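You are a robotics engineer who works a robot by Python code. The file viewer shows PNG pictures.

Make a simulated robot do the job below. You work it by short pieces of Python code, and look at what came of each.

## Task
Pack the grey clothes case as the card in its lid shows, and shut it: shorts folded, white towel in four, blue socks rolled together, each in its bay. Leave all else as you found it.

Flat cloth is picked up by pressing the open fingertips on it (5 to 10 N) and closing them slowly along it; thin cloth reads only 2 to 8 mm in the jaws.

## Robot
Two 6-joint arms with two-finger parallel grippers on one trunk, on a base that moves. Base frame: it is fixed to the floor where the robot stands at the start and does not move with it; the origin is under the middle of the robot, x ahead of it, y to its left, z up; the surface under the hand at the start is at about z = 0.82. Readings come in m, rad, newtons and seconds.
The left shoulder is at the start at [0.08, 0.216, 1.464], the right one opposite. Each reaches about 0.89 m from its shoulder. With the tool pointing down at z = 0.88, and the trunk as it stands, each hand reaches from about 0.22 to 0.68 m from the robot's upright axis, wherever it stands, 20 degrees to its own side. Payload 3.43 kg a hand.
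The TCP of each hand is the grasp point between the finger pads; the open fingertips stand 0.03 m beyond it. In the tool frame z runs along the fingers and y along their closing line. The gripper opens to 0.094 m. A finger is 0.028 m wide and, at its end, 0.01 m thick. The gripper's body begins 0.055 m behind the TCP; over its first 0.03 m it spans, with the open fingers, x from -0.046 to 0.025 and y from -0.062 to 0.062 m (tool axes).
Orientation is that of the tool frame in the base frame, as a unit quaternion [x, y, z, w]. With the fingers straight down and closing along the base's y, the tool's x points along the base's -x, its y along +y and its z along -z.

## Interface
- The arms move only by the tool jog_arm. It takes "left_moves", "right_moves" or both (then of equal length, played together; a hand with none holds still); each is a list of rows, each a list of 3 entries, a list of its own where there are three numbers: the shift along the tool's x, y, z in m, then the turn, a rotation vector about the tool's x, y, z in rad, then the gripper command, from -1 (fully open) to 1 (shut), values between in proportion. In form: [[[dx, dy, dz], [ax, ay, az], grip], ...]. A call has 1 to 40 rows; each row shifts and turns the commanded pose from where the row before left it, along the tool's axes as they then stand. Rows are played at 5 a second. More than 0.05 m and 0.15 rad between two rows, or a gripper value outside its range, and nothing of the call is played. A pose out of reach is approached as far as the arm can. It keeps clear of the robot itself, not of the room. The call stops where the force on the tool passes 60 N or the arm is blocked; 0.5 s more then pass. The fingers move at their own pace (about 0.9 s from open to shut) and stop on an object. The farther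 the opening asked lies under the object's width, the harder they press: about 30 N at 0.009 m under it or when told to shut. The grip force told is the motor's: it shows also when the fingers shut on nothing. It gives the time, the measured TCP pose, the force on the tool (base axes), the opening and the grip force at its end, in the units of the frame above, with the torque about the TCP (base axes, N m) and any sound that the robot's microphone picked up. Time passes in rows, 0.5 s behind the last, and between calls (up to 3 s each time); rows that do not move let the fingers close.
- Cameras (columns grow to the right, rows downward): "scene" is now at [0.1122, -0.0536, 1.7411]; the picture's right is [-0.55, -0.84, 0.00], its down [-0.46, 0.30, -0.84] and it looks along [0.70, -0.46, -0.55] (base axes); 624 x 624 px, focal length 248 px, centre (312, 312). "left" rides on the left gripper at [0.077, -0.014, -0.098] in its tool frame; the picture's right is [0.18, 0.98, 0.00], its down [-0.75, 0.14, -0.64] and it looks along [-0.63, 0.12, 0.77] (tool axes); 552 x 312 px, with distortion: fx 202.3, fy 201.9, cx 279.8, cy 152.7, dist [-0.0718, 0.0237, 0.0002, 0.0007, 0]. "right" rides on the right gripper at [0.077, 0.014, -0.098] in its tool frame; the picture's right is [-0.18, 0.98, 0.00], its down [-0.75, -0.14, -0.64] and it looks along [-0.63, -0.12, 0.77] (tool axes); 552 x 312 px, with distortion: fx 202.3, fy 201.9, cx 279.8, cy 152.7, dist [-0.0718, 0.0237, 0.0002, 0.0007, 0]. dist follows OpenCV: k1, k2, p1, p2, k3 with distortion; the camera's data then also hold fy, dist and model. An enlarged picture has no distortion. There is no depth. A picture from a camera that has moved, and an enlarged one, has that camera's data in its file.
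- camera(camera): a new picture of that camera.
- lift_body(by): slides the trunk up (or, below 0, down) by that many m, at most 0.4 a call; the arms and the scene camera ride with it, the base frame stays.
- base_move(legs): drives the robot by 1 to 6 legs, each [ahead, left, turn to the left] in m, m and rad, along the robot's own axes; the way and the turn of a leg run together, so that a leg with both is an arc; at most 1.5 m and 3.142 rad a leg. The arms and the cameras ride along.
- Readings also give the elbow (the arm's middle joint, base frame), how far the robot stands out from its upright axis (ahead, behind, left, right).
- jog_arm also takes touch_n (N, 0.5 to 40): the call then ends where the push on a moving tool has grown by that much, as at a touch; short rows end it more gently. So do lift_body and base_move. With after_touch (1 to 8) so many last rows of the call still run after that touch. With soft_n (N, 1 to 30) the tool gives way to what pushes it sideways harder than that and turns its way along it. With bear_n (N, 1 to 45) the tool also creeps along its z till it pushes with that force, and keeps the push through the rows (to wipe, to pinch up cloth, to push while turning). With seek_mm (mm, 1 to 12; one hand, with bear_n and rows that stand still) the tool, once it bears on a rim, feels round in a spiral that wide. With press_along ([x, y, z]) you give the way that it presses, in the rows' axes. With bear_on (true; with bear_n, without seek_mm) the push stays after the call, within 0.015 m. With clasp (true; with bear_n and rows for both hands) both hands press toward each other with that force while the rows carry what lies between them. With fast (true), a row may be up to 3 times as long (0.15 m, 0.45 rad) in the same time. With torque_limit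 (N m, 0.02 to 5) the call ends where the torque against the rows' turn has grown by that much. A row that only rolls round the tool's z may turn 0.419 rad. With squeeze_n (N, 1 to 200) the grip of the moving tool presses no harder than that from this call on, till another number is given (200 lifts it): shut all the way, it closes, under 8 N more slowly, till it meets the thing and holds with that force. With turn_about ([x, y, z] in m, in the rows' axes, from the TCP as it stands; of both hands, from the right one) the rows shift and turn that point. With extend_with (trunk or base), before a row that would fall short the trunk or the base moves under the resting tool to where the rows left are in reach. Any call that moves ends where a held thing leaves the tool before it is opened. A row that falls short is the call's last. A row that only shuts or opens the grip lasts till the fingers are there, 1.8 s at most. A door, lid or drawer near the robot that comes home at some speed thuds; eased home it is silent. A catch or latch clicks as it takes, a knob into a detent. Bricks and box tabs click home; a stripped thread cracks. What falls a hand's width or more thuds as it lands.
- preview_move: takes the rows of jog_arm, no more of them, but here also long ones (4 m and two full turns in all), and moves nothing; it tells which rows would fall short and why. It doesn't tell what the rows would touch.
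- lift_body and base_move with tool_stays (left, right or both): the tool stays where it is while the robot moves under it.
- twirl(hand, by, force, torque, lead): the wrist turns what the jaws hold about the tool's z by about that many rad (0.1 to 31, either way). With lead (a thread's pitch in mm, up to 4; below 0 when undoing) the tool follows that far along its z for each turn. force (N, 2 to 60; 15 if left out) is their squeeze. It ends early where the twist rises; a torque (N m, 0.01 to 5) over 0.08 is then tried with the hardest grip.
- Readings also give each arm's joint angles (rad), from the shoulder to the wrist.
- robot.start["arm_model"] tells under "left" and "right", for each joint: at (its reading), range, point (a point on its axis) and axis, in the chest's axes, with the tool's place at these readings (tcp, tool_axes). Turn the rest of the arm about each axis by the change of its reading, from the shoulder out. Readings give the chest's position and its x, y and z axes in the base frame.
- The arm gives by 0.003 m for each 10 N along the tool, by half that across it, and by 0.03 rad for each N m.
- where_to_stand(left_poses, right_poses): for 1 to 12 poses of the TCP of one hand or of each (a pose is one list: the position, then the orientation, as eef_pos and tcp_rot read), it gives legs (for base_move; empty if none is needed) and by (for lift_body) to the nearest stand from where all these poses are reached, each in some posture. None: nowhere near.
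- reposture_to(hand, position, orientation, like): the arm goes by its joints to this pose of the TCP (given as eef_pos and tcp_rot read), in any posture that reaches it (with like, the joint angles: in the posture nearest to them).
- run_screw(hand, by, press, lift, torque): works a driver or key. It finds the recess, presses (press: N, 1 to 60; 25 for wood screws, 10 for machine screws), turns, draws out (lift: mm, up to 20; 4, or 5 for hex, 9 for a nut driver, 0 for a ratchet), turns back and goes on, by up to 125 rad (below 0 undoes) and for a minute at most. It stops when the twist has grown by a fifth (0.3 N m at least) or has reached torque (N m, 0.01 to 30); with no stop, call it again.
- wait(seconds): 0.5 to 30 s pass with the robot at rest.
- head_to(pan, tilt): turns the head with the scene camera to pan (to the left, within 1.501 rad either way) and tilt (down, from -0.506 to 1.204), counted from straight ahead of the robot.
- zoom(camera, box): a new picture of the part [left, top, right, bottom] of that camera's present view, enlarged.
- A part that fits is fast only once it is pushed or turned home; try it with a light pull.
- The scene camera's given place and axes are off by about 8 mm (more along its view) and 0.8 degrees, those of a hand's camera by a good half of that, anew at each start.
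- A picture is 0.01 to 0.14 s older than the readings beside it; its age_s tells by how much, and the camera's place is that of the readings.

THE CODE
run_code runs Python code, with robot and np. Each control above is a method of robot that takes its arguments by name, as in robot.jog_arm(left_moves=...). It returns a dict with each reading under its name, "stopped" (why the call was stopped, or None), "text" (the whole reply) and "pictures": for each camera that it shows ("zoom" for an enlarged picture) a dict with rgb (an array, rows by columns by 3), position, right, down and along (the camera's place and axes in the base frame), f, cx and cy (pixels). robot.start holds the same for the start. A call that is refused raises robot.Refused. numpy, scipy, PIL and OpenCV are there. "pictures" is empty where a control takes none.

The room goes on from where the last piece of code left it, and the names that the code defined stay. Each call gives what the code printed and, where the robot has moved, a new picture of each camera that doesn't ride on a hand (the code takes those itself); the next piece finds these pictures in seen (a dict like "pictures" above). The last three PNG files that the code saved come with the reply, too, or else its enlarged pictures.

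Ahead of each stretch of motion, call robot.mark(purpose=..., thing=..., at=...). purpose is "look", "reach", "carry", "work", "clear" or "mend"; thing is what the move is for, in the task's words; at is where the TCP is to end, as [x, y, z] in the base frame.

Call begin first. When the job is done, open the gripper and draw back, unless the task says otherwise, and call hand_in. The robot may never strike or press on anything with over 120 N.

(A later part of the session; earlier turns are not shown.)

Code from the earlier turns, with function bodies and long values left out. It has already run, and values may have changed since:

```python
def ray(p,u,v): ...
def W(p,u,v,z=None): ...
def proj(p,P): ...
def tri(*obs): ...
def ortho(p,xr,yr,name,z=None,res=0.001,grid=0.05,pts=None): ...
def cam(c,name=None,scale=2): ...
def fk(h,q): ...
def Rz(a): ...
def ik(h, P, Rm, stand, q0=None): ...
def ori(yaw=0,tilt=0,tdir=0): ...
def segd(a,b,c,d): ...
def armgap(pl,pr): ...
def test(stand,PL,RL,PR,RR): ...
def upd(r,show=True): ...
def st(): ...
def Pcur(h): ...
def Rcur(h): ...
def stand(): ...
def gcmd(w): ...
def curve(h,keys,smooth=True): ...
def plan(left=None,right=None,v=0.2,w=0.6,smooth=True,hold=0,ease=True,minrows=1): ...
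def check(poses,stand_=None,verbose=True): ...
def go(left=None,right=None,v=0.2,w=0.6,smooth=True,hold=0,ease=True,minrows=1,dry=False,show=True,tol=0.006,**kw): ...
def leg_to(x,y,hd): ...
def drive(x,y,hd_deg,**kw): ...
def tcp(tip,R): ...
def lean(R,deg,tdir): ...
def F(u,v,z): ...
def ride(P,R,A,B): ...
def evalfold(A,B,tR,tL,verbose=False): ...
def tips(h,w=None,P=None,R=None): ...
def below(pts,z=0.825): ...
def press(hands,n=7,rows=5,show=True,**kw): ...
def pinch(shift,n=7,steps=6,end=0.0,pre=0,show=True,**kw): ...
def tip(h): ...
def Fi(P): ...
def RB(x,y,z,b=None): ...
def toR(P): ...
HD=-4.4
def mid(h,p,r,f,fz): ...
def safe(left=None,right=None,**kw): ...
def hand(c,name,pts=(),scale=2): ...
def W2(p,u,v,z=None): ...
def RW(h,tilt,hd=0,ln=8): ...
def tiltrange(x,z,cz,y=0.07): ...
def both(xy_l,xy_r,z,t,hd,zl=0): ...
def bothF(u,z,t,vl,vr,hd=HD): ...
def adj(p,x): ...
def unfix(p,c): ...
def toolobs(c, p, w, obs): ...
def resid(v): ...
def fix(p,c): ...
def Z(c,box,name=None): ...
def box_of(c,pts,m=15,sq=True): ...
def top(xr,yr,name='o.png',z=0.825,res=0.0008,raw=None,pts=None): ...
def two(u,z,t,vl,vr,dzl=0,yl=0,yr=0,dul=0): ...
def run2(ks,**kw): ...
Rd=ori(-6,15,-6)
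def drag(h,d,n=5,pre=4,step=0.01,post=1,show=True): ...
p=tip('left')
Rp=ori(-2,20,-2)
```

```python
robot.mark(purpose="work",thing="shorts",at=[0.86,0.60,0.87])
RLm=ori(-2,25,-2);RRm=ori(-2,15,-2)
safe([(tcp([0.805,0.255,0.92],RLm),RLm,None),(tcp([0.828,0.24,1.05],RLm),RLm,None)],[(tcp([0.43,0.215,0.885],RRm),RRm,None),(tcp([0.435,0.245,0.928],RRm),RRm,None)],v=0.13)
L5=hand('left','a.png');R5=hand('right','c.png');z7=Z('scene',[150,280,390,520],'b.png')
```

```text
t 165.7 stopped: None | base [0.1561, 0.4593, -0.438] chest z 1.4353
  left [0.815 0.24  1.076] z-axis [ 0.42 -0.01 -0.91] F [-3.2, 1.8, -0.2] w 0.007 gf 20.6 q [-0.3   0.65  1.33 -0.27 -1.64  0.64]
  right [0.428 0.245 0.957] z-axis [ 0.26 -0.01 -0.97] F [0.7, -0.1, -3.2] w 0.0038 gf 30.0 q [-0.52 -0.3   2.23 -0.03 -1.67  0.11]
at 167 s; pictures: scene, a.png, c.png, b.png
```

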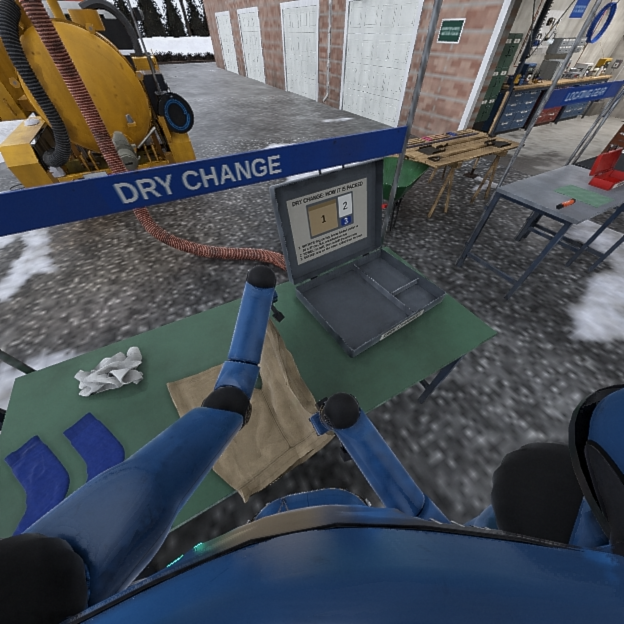

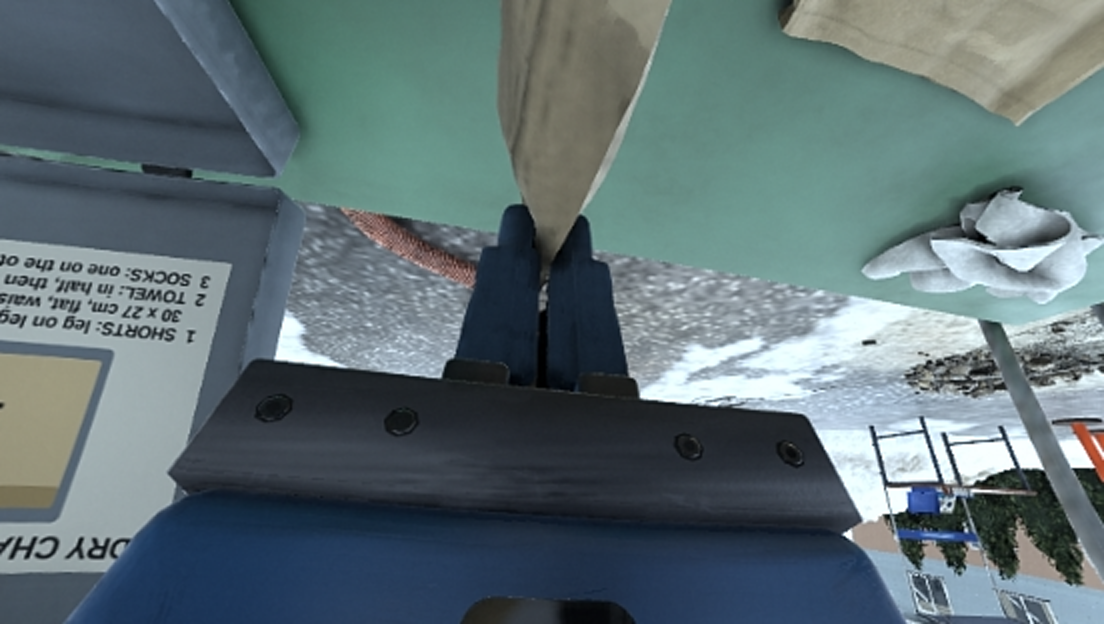

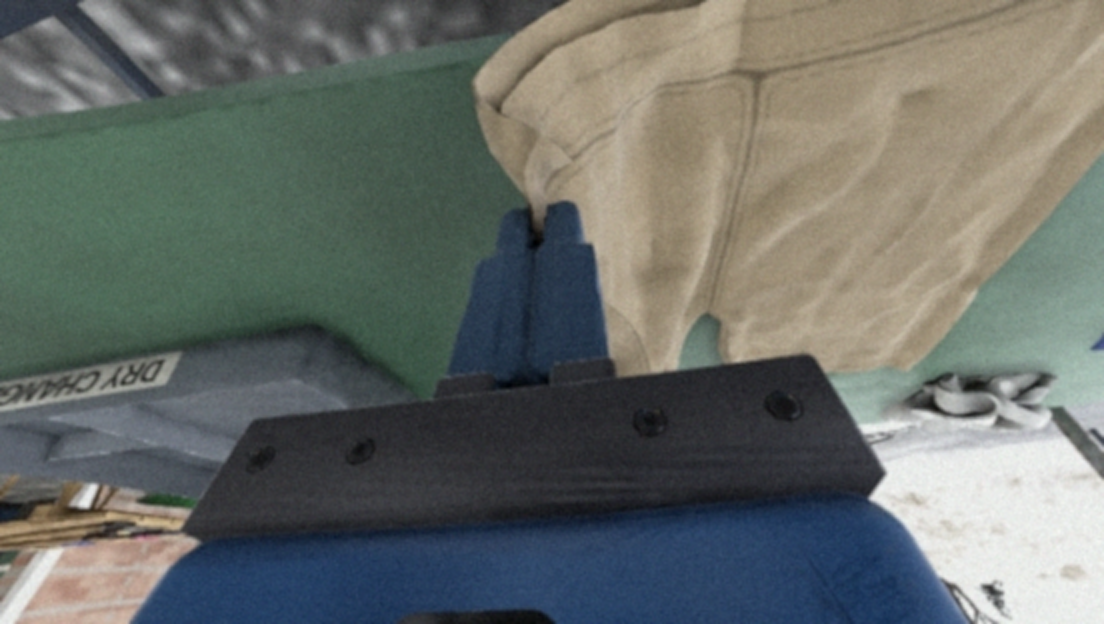

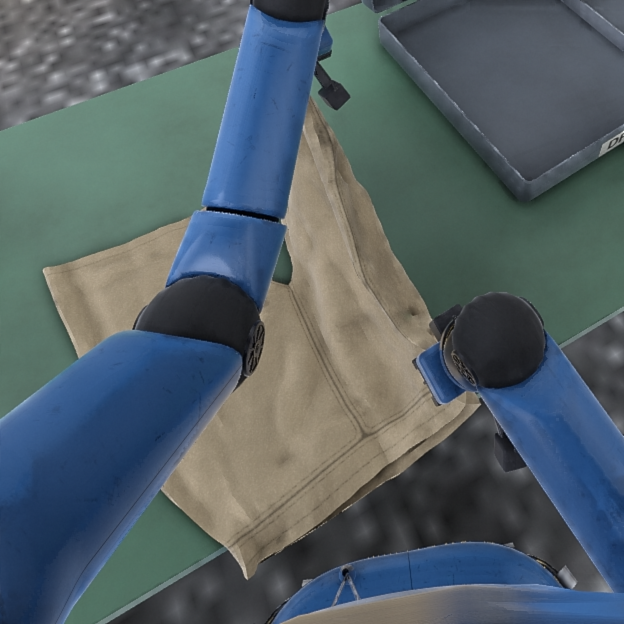

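```python
b=stand();drive(b[0]+0.012,b[1]+0.225,np.degrees(b[2]))
print(tip('left'),tip('right'))
L5=hand('left','a.png');R5=hand('right','c.png');z7=Z('scene',[210,260,430,480],'b.png')
```

```text
t 169.5 stopped: None | base [0.1699, 0.6846, -0.447] chest z 1.4353
  left [0.827 0.462 1.076] z-axis [ 0.42 -0.02 -0.91] F [-0.9, -0.1, -0.6] w 0.007 gf 20.6 q [-0.3   0.65  1.33 -0.28 -1.64  0.64]
  right [0.44  0.469 0.957] z-axis [ 0.26 -0.01 -0.97] F [3.6, -0.7, -1.8] w 0.0038 gf 29.6 q [-0.52 -0.3   2.23 -0.03 -1.67  0.11]
[0.84  0.461 1.049] [0.448 0.469 0.928]
at 170 s; pictures: scene, a.png, c.png, b.png
```

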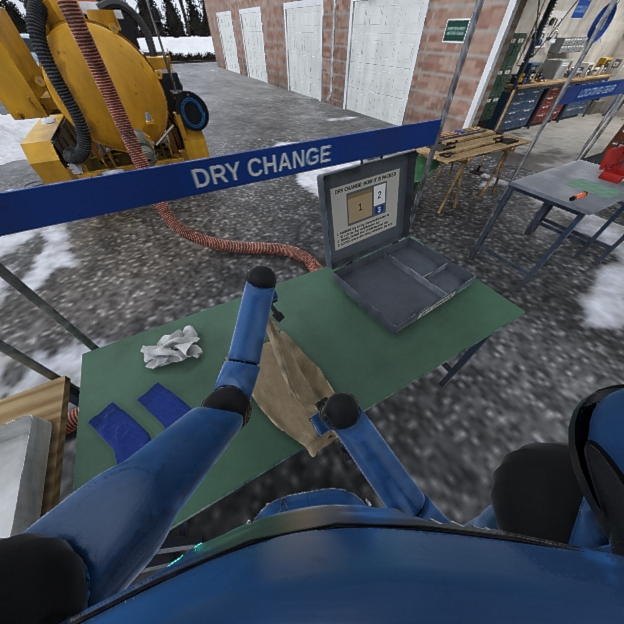

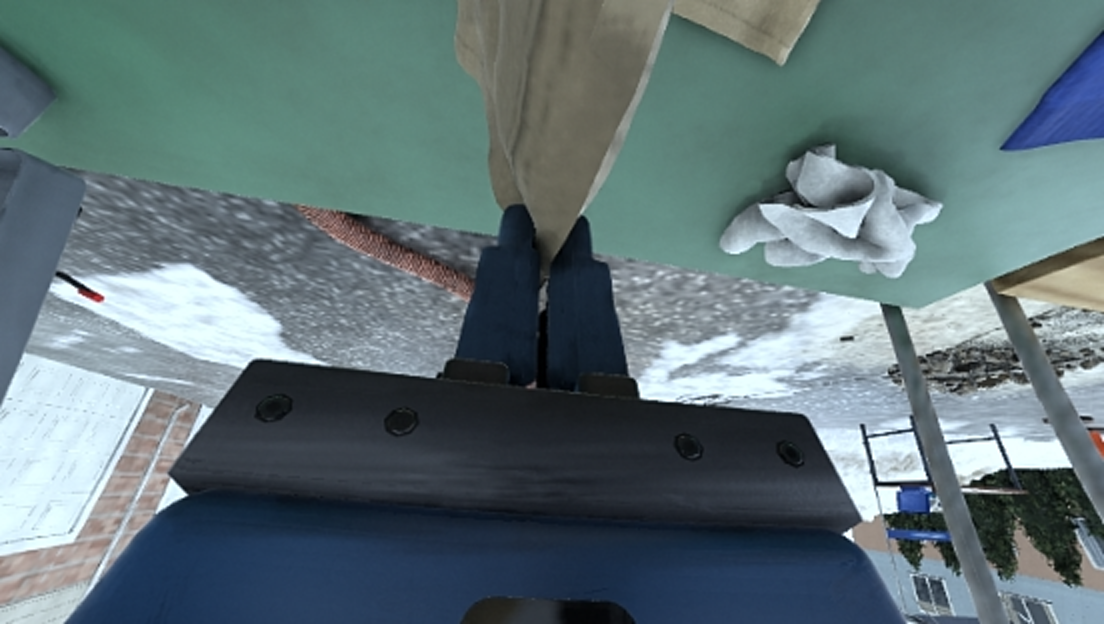

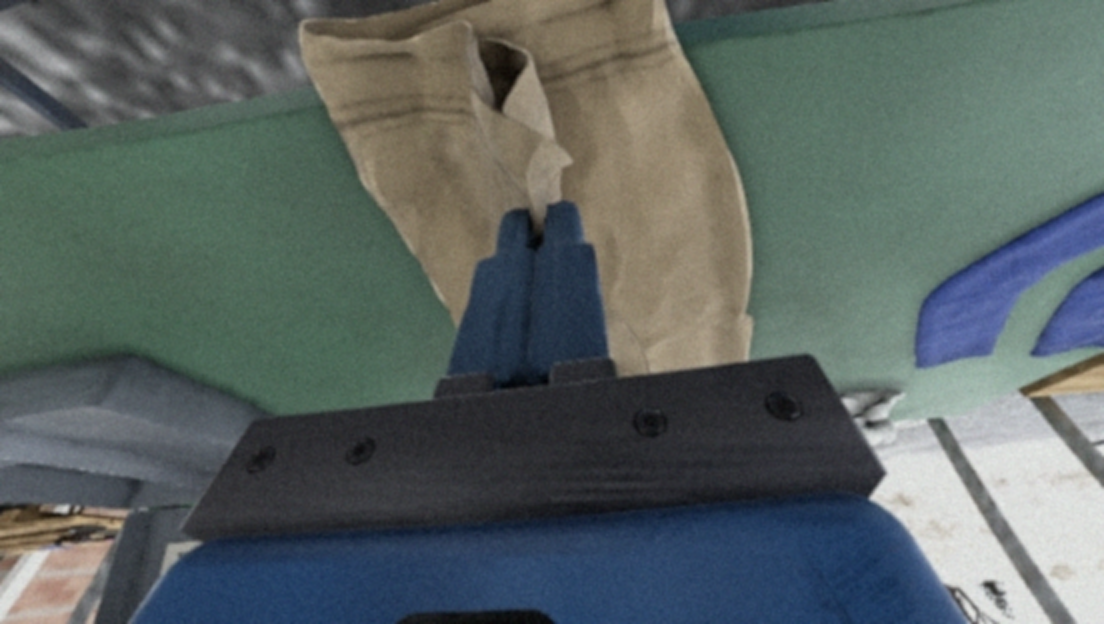

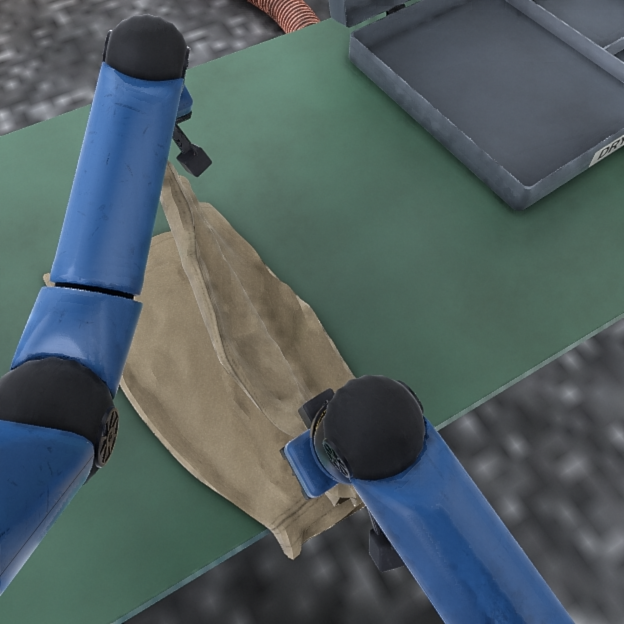

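```python
print('lower hem',W2(L5,782,65,0.824),'lower band edge',W2(R5,675,42,0.824),'fold',W2(R5,335,122,0.83),W2(R5,302,22,0.83),'crotch',W(z7,303,300,0.83))
RLe=ori(-2,20,-2);RRe=ori(-2,12,-2)
safe([(tcp([0.85,0.55,0.985],RLm),RLm,None),(tcp([0.86,0.595,0.90],RLe),RLe,None),(tcp([0.862,0.602,0.845],RLe),RLe,None)],
     [(tcp([0.448,0.495,0.905],RRm),RRm,None),(tcp([0.448,0.514,0.868],RRe),RRe,None),(tcp([0.448,0.517,0.843],RRe),RRe,None)],v=0.1)
L5=hand('left','a.png');R5=hand('right','c.png');z7=top((0.3,1.0),(0.2,0.75),'b.png',0.828,res=0.001)
```

```text
lower hem [0.889 0.629 0.824] lower band edge [0.44  0.535 0.824] fold [0.433 0.362 0.83 ] [0.39  0.377 0.83 ] crotch [0.65  0.348 0.83 ]
t 173.7 stopped: None | base [0.17, 0.6844, -0.447] chest z 1.4353
  left [0.852 0.601 0.873] z-axis [ 0.34 -0.01 -0.94] F [-2.3, 0.8, 3.0] w 0.007 gf 20.5 q [-0.04  0.45  1.04 -0.16 -1.19  0.48]
  right [0.442 0.516 0.872] z-axis [ 0.21 -0.01 -0.98] F [0.8, 0.8, 1.1] w 0.0038 gf 29.7 q [-0.7  -0.27  1.95 -0.06 -1.47  0.29]
at 174 s; pictures: scene, a.png, c.png, b.png
```

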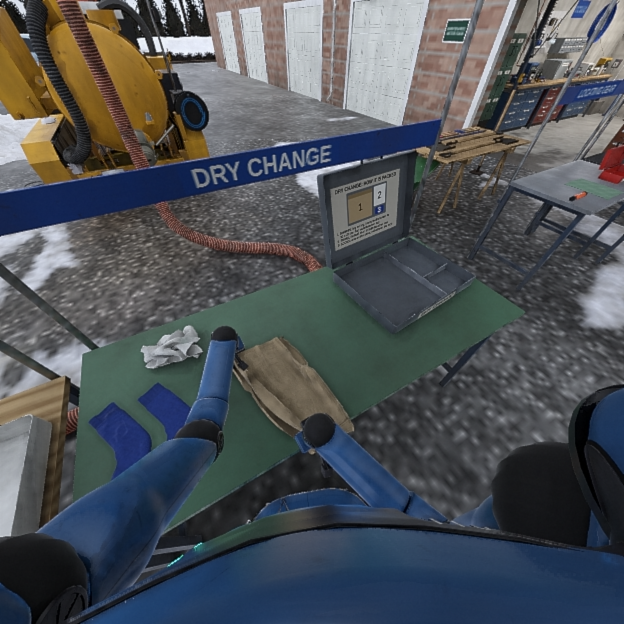

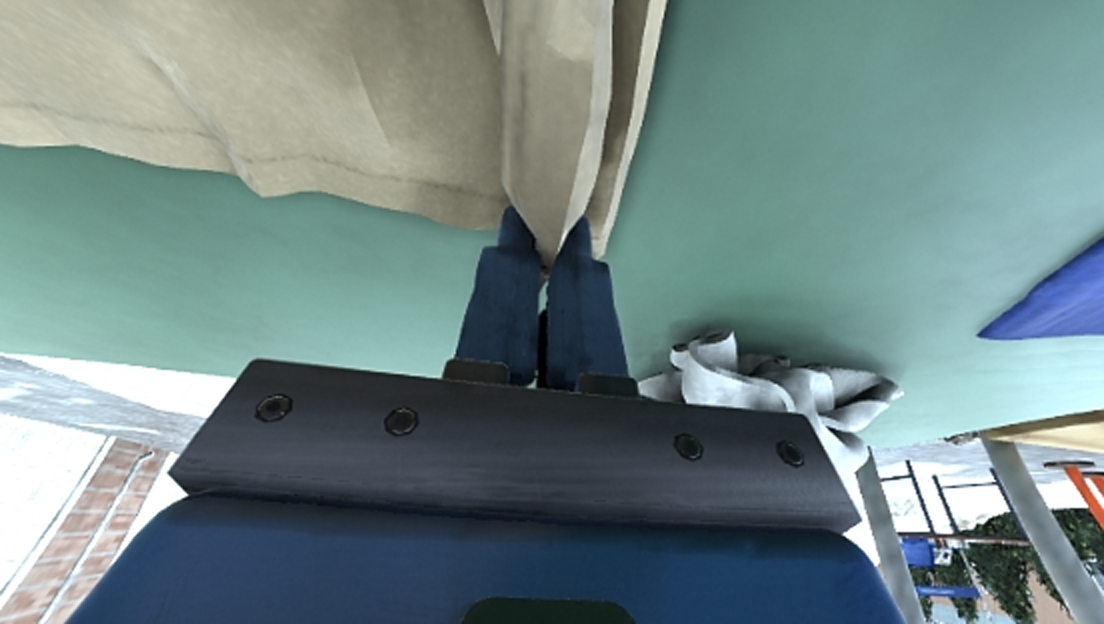

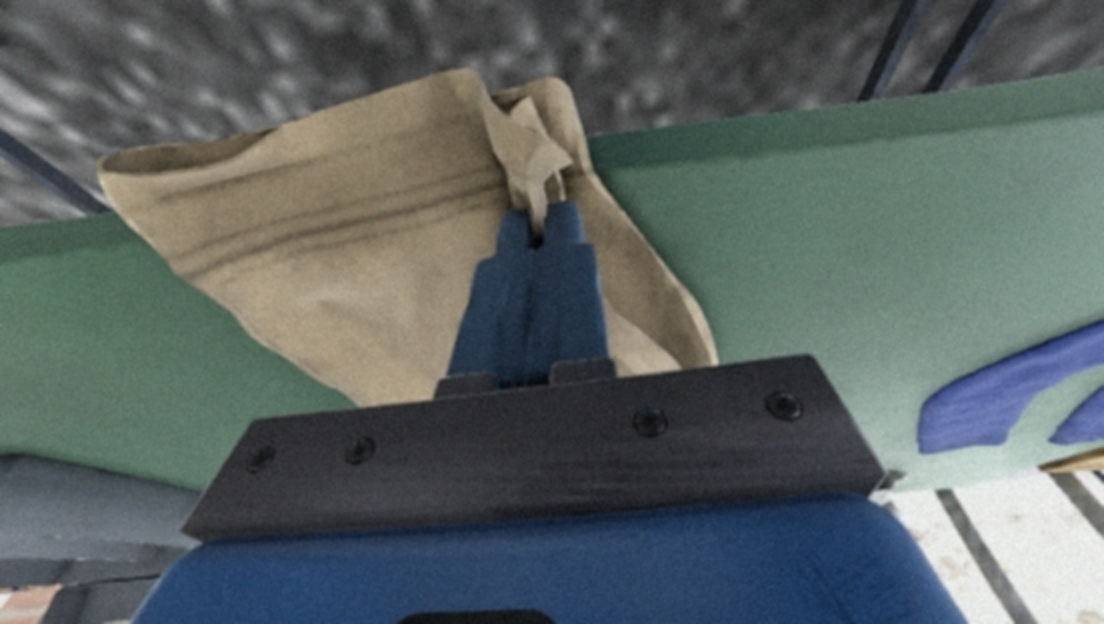

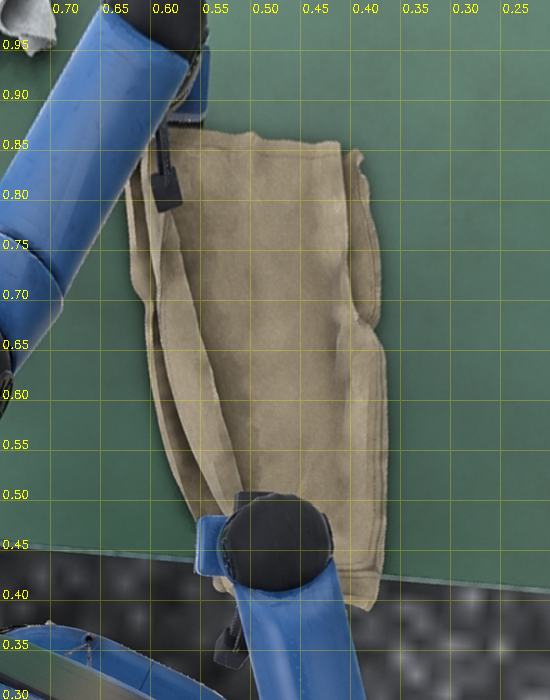

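```python
robot.mark(purpose="clear",thing="shorts",at=[0.85,0.67,0.92])
pl=tip('left');pr=tip('right')
safe([(tcp(pl+[0,0.016,-0.004],RLe),RLe,0.06),(tcp(pl+[0,0.065,-0.006],RLe),RLe,0.06),(tcp(pl+[-0.01,0.07,0.07],RLe),RLe,0.06)],
     [(tcp(pr+[0,0.016,-0.004],RRe),RRe,0.06),(tcp(pr+[0,0.06,-0.006],RRe),RRe,0.06),(tcp(pr+[0,0.065,0.07],RRe),RRe,0.06)],v=0.08)
L5=hand('left','a.png');R5=hand('right','c.png');z7=top((0.3,1.0),(0.2,0.75),'b.png',0.828,res=0.001)
```

```text
t 177.2 stopped: None | base [0.17, 0.6844, -0.447] chest z 1.4352
  left [0.842 0.671 0.943] z-axis [ 0.34 -0.01 -0.94] F [-1.0, 2.1, -0.5] w 0.0605 gf 0.0 q [ 0.08  0.32  1.47 -0.12 -1.46  0.33]
  right [0.442 0.581 0.942] z-axis [ 0.21 -0.01 -0.98] F [0.6, -0.2, -1.3] w 0.0598 gf 0.0 q [-0.93 -0.18  2.09 -0.1  -1.72  0.49]
at 177 s; pictures: scene, a.png, c.png, b.png
```

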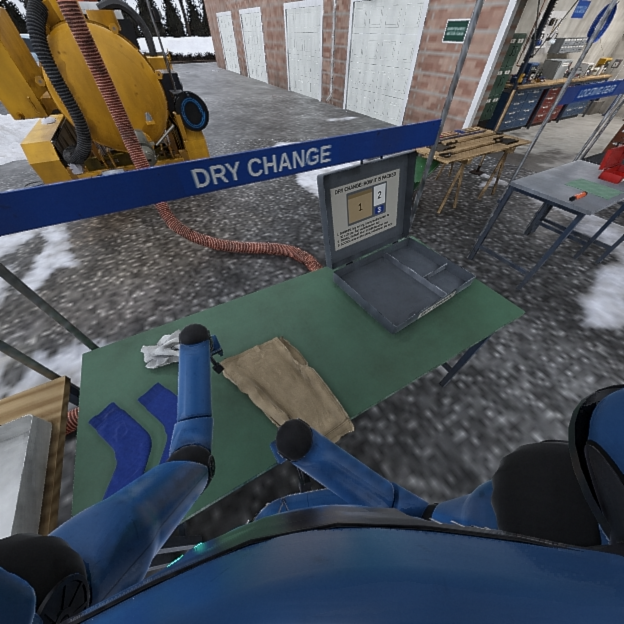

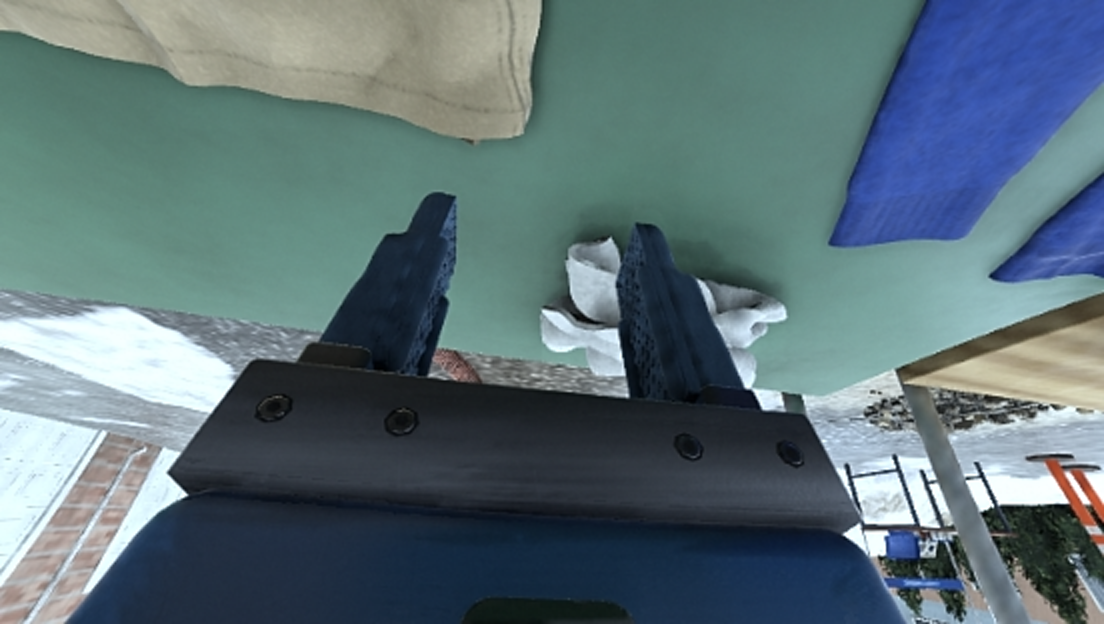

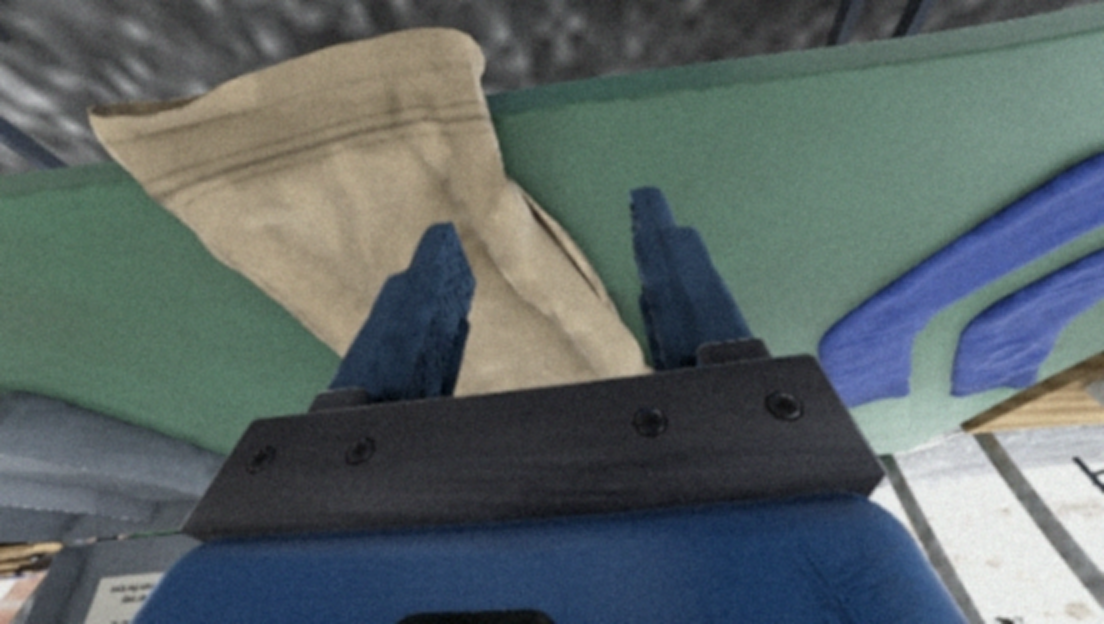

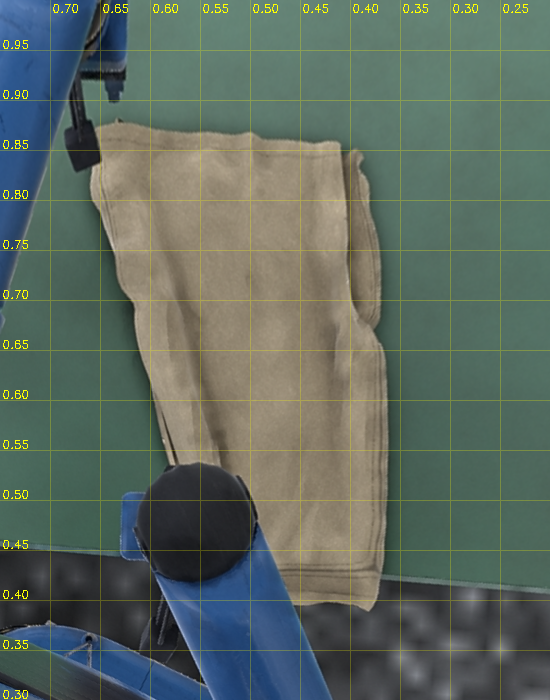

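```python
zS=Z('scene',[300,400,370,470],'a.png');zR=Z('right',[30,0,290,147],'b.png')
Bc=(*F(-0.525,0.11,0)[:2],np.radians(HD),1.435)
def RC(h,t,hd=HD): return RW(h,t,hd,ln=10)
for u,z,t in[(-0.16,0.82,85),(-0.095,0.82,85),(-0.14,1.0,75),(-0.13,1.08,70),(0,0.98,35),(0.11,0.85,5)]:
    test(Bc,tcp(F(u,0.175,z),RC('left',t)),RC('left',t),tcp(F(u,0.045,z),RC('right',t)),RC('right',t))
```

```text
(np.float64(-0.006955000000000022), np.float64(0.49509499999999995), np.float64(-0.07679448708775051), 1.435) errL 0.000 errR 0.000 gap 0.14 elbow z 1.08 1.08
    [-1.111 -0.343  0.     1.174 -1.966 -1.053  0.832] [-1.109 -0.343  0.     1.175  1.174  1.052 -2.309]
(np.float64(-0.006955000000000022), np.float64(0.49509499999999995), np.float64(-0.07679448708775051), 1.435) errL 0.000 errR 0.000 gap 0.14 elbow z 1.07 1.08
    [-0.744 -0.252  0.     1.113 -2.302 -0.805  0.983] [-0.742 -0.252  0.     1.114  0.838  0.804 -2.157]
(np.float64(-0.006955000000000022), np.float64(0.49509499999999995), np.float64(-0.07679448708775051), 1.435) errL 0.000 errR 0.000 gap 0.14 elbow z 1.12 1.12
    [-0.933 -0.611  0.     2.118 -1.264 -0.766 -0.134] [-0.931 -0.612  0.     2.118 -1.264 -0.764 -0.134]
(np.float64(-0.006955000000000022), np.float64(0.49509499999999995), np.float64(-0.07679448708775051), 1.435) errL 0.000 errR 0.000 gap 0.14 elbow z 1.11 1.11
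    [-0.845 -0.585  0.     2.418 -0.838 -0.887 -0.64 ] [-0.843 -0.585  0.     2.418 -0.837 -0.886 -0.641]
(np.float64(-0.006955000000000022), np.float64(0.49509499999999995), np.float64(-0.07679448708775051), 1.435) errL 0.000 errR 0.000 gap 0.14 elbow z 1.07 1.07
    [-0.339 -0.028  0.     2.025 -0.024 -1.366 -1.29 ] [-0.337 -0.028  0.     2.025 -0.024 -1.366 -1.291]
(np.float64(-0.006955000000000022), np.float64(0.49509499999999995), np.float64(-0.07679448708775051), 1.435) errL 0.000 errR 0.000 gap 0.14 elbow z 1.16 1.16
    [-0.203  0.603  0.     0.841  0.158 -1.326 -1.405] [-0.202  0.603  0.     0.84   0.158 -1.326 -1.406]
at 177 s; pictures: a.png, b.png
```

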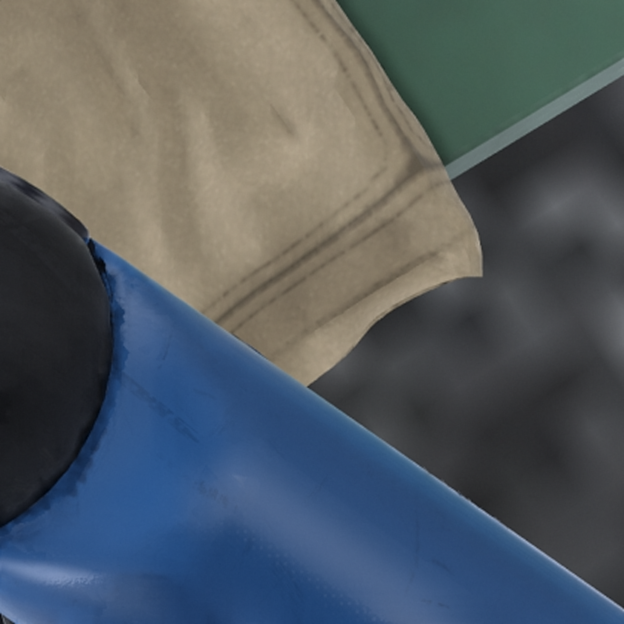

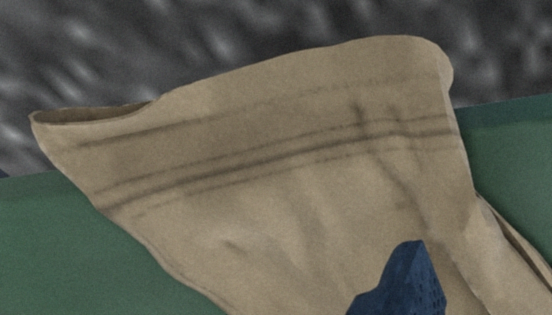

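```python
X,e=tri((zS,482,275),(zR,31,115));print(Fi(X),e,'left end',Fi(W(zR,435,42,0.825)),Fi(W(zR,452,70,0.825)),'edge',Fi(W(zR,460,126,0.82)),Fi(W(zS,447,166,0.82)))
robot.mark(purpose="reach",thing="shorts",at=F(-0.125,0.175,0.82).tolist())
Bc=(*F(-0.56,0.11,0)[:2],np.radians(HD),1.435)
drive(Bc[0],Bc[1],HD)
def clampk(u,z,t,w=None,vl=0.175,vr=0.048):
    a=RC('left',t);c=RC('right',t)
    return (tcp(F(u,vl,z),a),a,w),(tcp(F(u,vr,z),c),c,w)
print(Fi(tip('left')),Fi(tip('right')))
a1=lean(ori(-40),30,HD);c1=lean(ori(50),25,HD)
kl=[(tcp(F(-0.03,0.30,0.93),a1),a1,0.07),clampk(-0.14,0.89,60,0.085,vl=0.21)[0],clampk(-0.175,0.82,86,0.085)[0]]
kr=[(tcp(F(-0.19,0.07,0.91),c1),c1,0.07),clampk(-0.18,0.87,60,0.085,vr=0.04)[1],clampk(-0.175,0.82,86,0.085)[1]]
go(kl,kr,dry=True,w=0.7)
```

```text
[-0.122  0.03   0.833] [0.00048794800348360456, 0.0004879480034835376] left end [-0.119  0.205  0.825] [-0.108  0.209  0.825] edge [-0.082  0.205  0.82 ] [-0.082  0.015  0.82 ]
t 179.7 stopped: None | base [-0.0419, 0.4988, -0.083] chest z 1.4352
  left [0.589 0.731 0.942] z-axis [ 0.32  0.11 -0.94] F [-0.9, 2.2, 0.2] w 0.0605 gf 0.1 q [ 0.08  0.32  1.47 -0.12 -1.46  0.33]
  right [0.248 0.502 0.942] z-axis [ 0.19  0.06 -0.98] F [2.9, -1.1, -0.8] w 0.0598 gf 0.1 q [-0.93 -0.18  2.09 -0.1  -1.73  0.49]
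[0.06  0.395 0.913] [-0.266  0.139  0.912]
left rows 21 max err 0.000 at 14 min elbow z 1.07 max dq 0.69 end q [-0.98 -0.31  1.13 -2.09 -0.99  0.89]
right rows 21 max err 0.000 at 20 min elbow z 1.07 max dq 0.38 end q [-0.98 -0.3   1.13 -2.1  -0.98  0.89]
min arm gap 0.14 at 21
every row is in reach
at 180 s; pictures: scene
```

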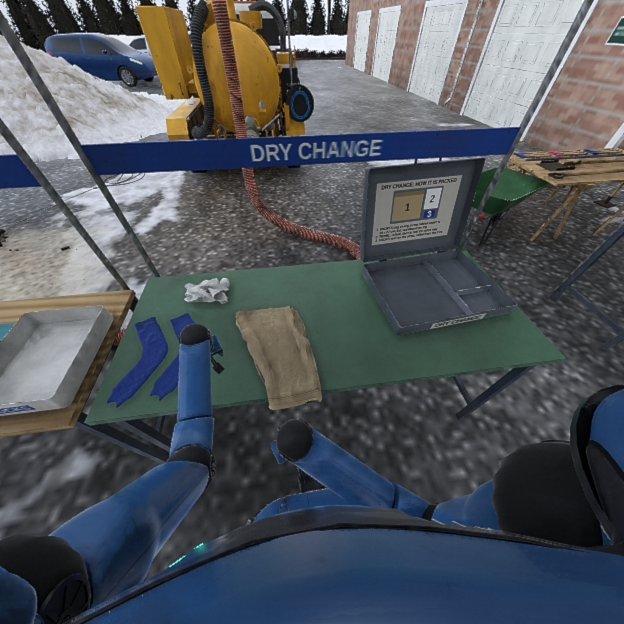

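```python
def clampk(u,z,t,w=None,vl=0.183,vr=0.047):
    a=RC('left',t);c=RC('right',t)
    return (tcp(F(u,vl,z),a),a,w),(tcp(F(u,vr,z),c),c,w)
kl=[(tcp(F(-0.07,0.24,0.93),a1),a1,0.07),clampk(-0.15,0.88,58,0.085,vl=0.19)[0],clampk(-0.16,0.822,86,0.085)[0]]
kr=[(tcp(F(-0.20,0.05,0.91),c1),c1,0.07),clampk(-0.17,0.87,58,0.085,vr=0.04)[1],clampk(-0.16,0.822,86,0.085)[1]]
go(kl,kr,dry=True,w=0.6)
safe(kl,kr,w=0.6)
L5=hand('left','a.png');R5=hand('right','b.png')
```

```text
left rows 25 max err 0.000 at 24 min elbow z 1.07 max dq 0.43 end q [-0.86 -0.31  1.14 -2.21 -0.91  0.94]
right rows 25 max err 0.000 at 21 min elbow z 1.07 max dq 0.35 end q [-0.89 -0.29  1.13 -2.18 -0.92  0.92]
min arm gap 0.15 at 25
every row is in reach
t 185.7 stopped: None | base [-0.0423, 0.4983, -0.084] chest z 1.4353
  left [0.333 0.547 0.825] z-axis [ 0.97 -0.24 -0.07] F [-1.7, 1.4, 0.8] w 0.0854 gf 0.1 q [-0.84 -0.31  1.15 -2.21 -0.9   0.94]
  right [0.321 0.401 0.825] z-axis [ 0.99  0.1  -0.07] F [1.5, -0.4, -0.9] w 0.0838 gf 0.0 q [-0.9  -0.29  1.13 -2.17 -0.92  0.92]
at 186 s; pictures: scene, a.png, b.png
```

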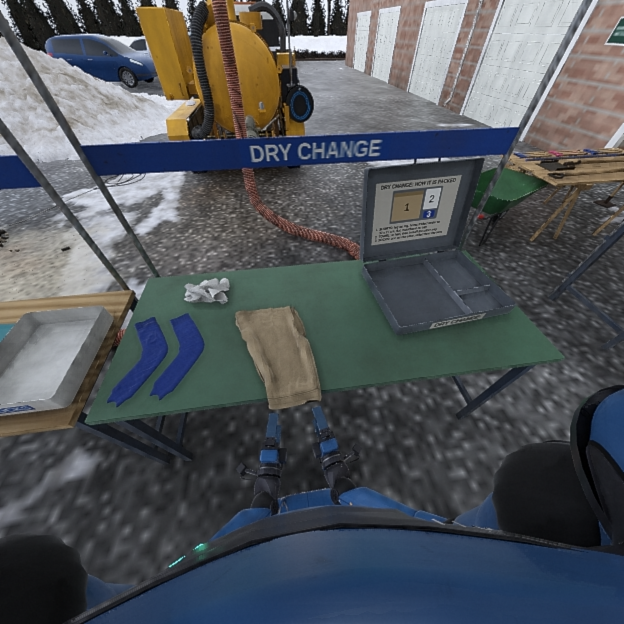

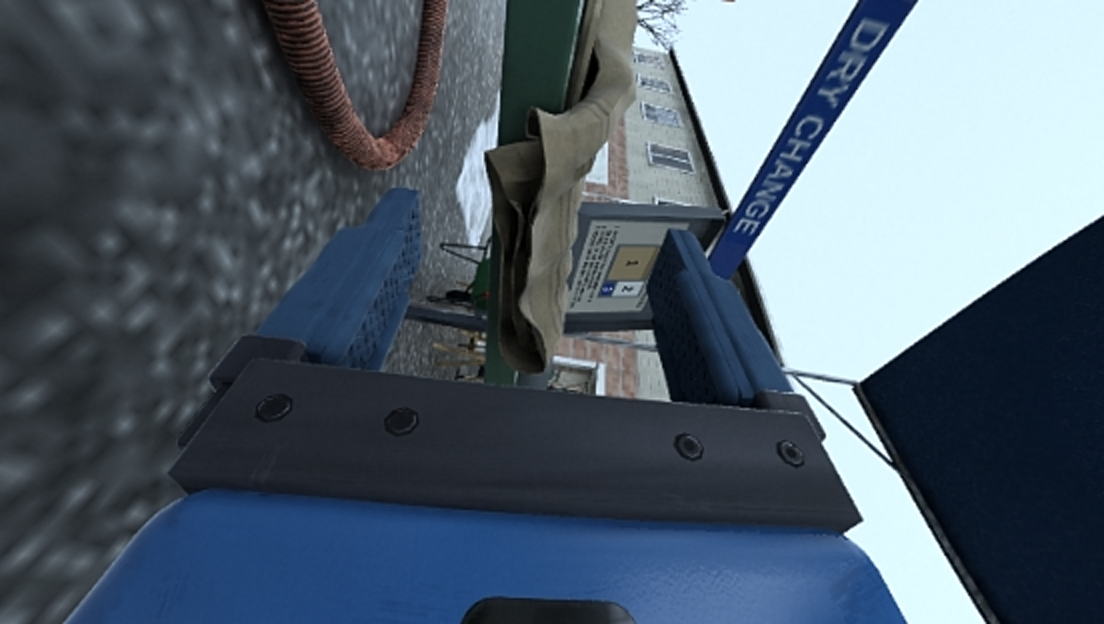

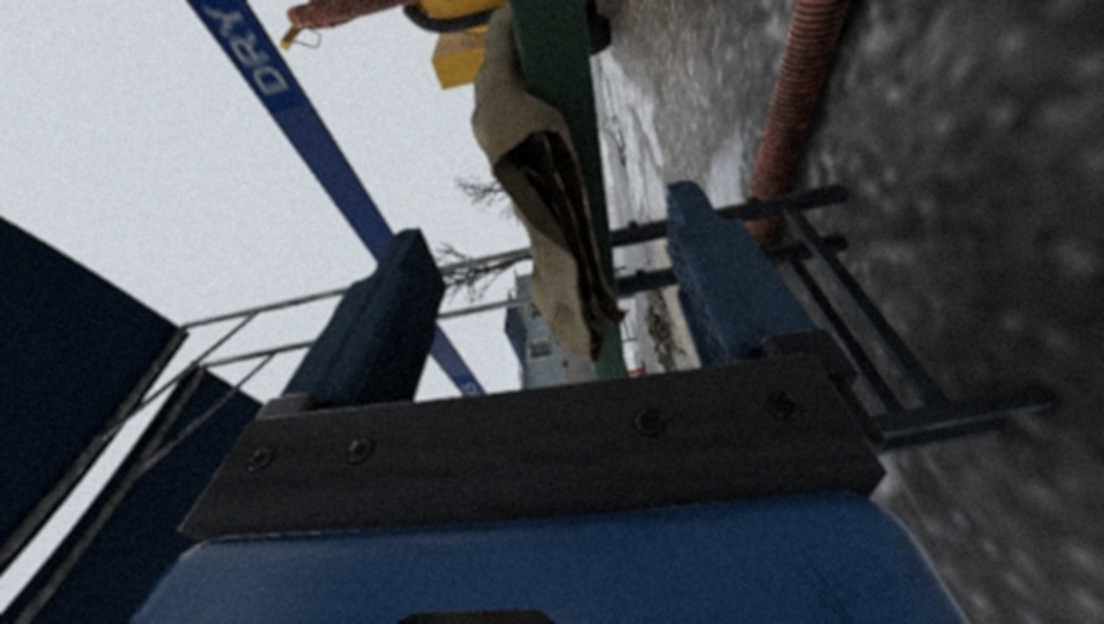

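```python
for nm,a,c in[('lower',(485,152),(622,316)),('upper',(528,112),(596,358)),('fold',(540,372),(497,166))]:
    X,e=tri((L5,a[0]/2,a[1]/2),(R5,c[0]/2,c[1]/2));print(nm,Fi(X),e)
zS=top((0.3,0.55),(0.3,0.65),'a.png',0.815,res=0.0005)
print([Fi(t) for t in tips('left')])
```

```text
lower [-0.1   0.18  0.79] [0.002188043438015546, 0.002188043438015799]
upper [-0.111  0.209  0.811] [0.00449776125503061, 0.004497761255030559]
fold [-0.125  0.036  0.838] [5.991696701323043e-05, 5.991696701314336e-05]
[array([-0.164,  0.183,  0.78 ]), array([-0.158,  0.183,  0.865])]
at 186 s; pictures: a.png
```

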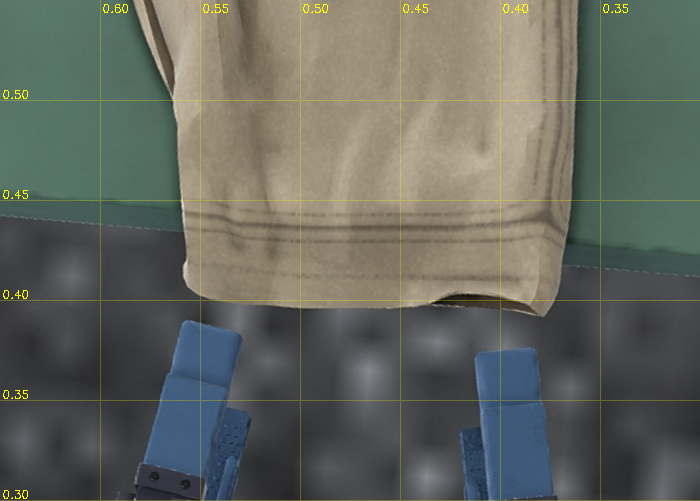

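```python
def ck(ul,ur,zl,zr,t,w,vl=0.163,vr=0.045):
    a=RC('left',t);c=RC('right',t)
    return (tcp(F(ul,vl,zl),a),a,w),(tcp(F(ur,vr,zr),c),c,w)
ks=[ck(-0.14,-0.14,0.812,0.82,90,0.094),ck(-0.087,-0.090,0.812,0.82,90,0.094)]
go([k[0] for k in ks],[k[1] for k in ks],dry=True)
run2(ks,v=0.08)
L5=hand('left','a.png');R5=hand('right','b.png')
```

```text
left rows 3 max err 0.000 at 0 min elbow z 1.07 max dq 0.23 end q [-0.64 -0.06  0.8  -2.53 -0.93  1.18]
right rows 3 max err 0.000 at 3 min elbow z 1.07 max dq 0.18 end q [-0.61 -0.11  0.89 -2.57 -0.87  1.18]
min arm gap 0.13 at 2
every row is in reach
t 187.6 stopped: None | base [-0.0424, 0.4983, -0.084] chest z 1.4353
  left [0.405 0.521 0.812] z-axis [ 0.97 -0.25  0.  ] F [-2.5, 1.9, 0.5] w 0.0925 gf 0.0 q [-0.63 -0.06  0.79 -2.56 -0.92  1.19]
  right [0.392 0.394 0.82 ] z-axis [1.  0.1 0. ] F [1.9, 0.2, -1.2] w 0.0938 gf 0.0 q [-0.61 -0.11  0.89 -2.57 -0.88  1.18]
at 188 s; pictures: scene, a.png, b.png
```

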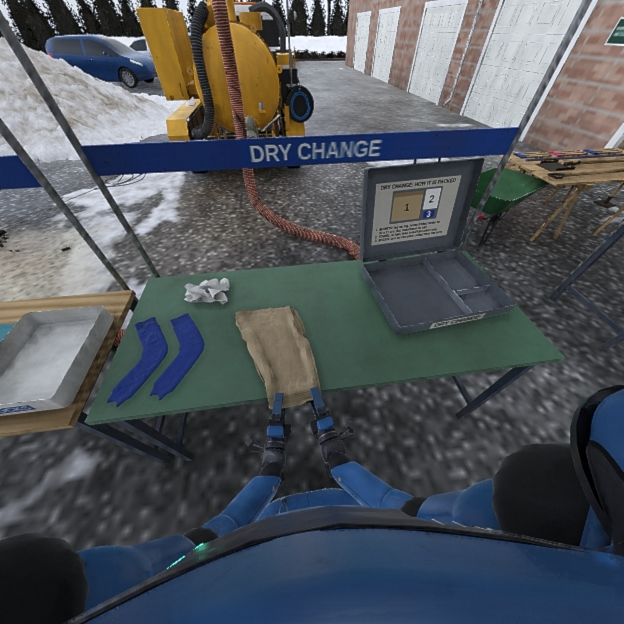

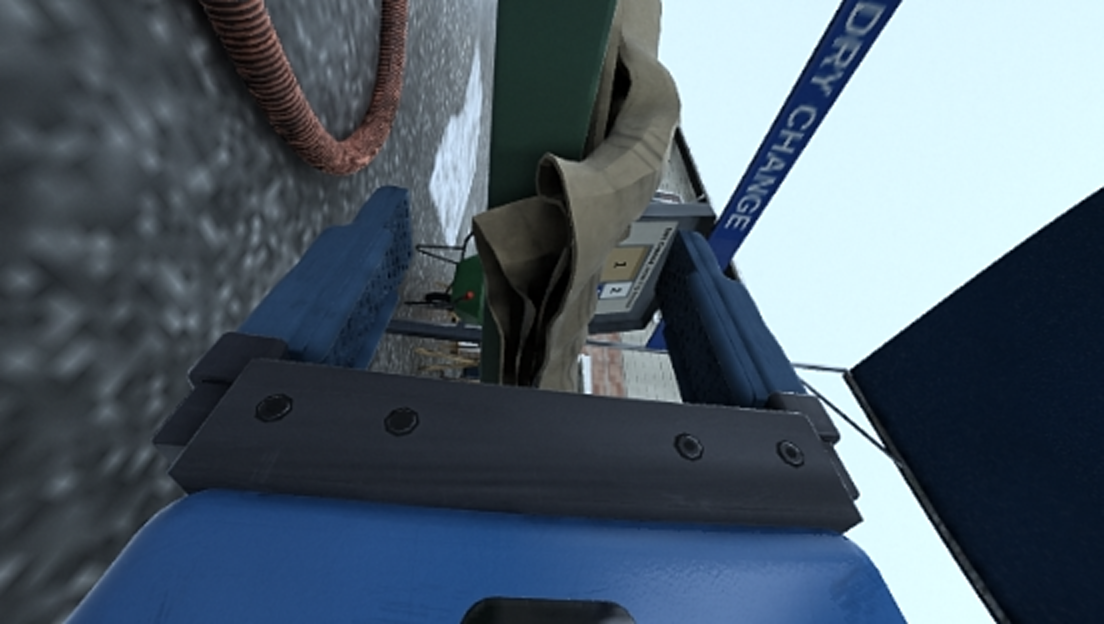

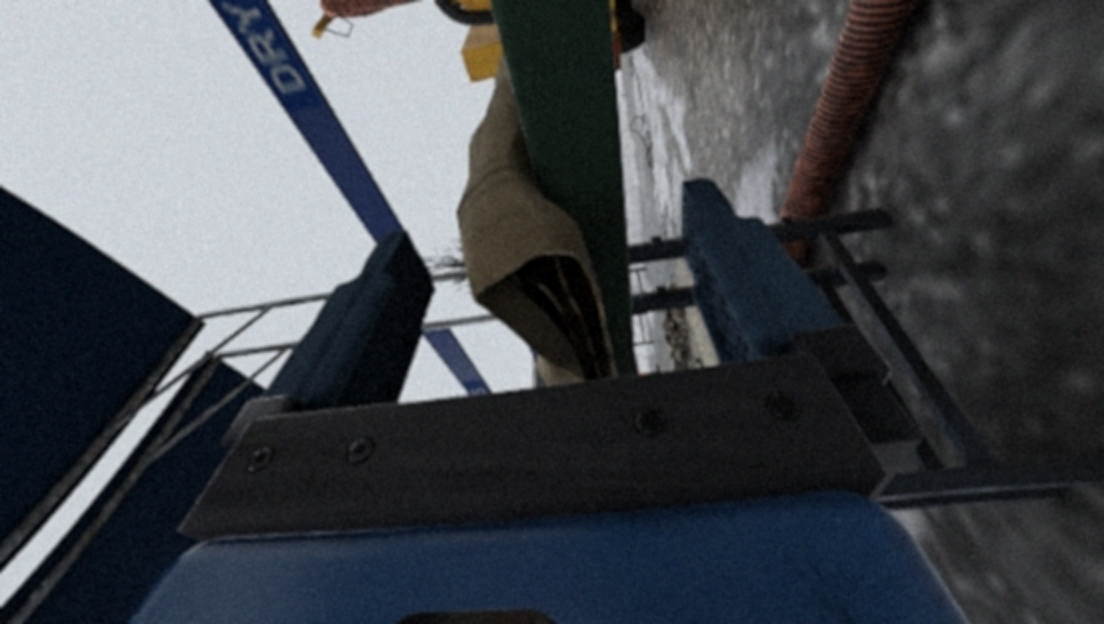

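```python
ks=[ck(-0.087,-0.090,0.832,0.83,90,0.06),ck(-0.087,-0.090,0.830,0.829,90,0.0)]
run2(ks,v=0.04,hold=3,ease=False,minrows=7)
L5=hand('left','a.png');R5=hand('right','b.png')
```

```text
t 191.3 stopped: None | base [-0.0423, 0.4983, -0.084] chest z 1.4353
  left [0.405 0.521 0.831] z-axis [ 0.97 -0.25 -0.  ] F [-2.9, 0.3, -1.3] w 0.008 gf 14.8 q [-0.64 -0.12  0.96 -2.49 -0.84  1.11]
  right [0.392 0.394 0.829] z-axis [1.  0.1 0. ] F [2.9, 0.8, -0.7] w 0.0077 gf 6.4 q [-0.61 -0.14  0.96 -2.55 -0.84  1.15]
at 191 s; pictures: scene, a.png, b.png
```

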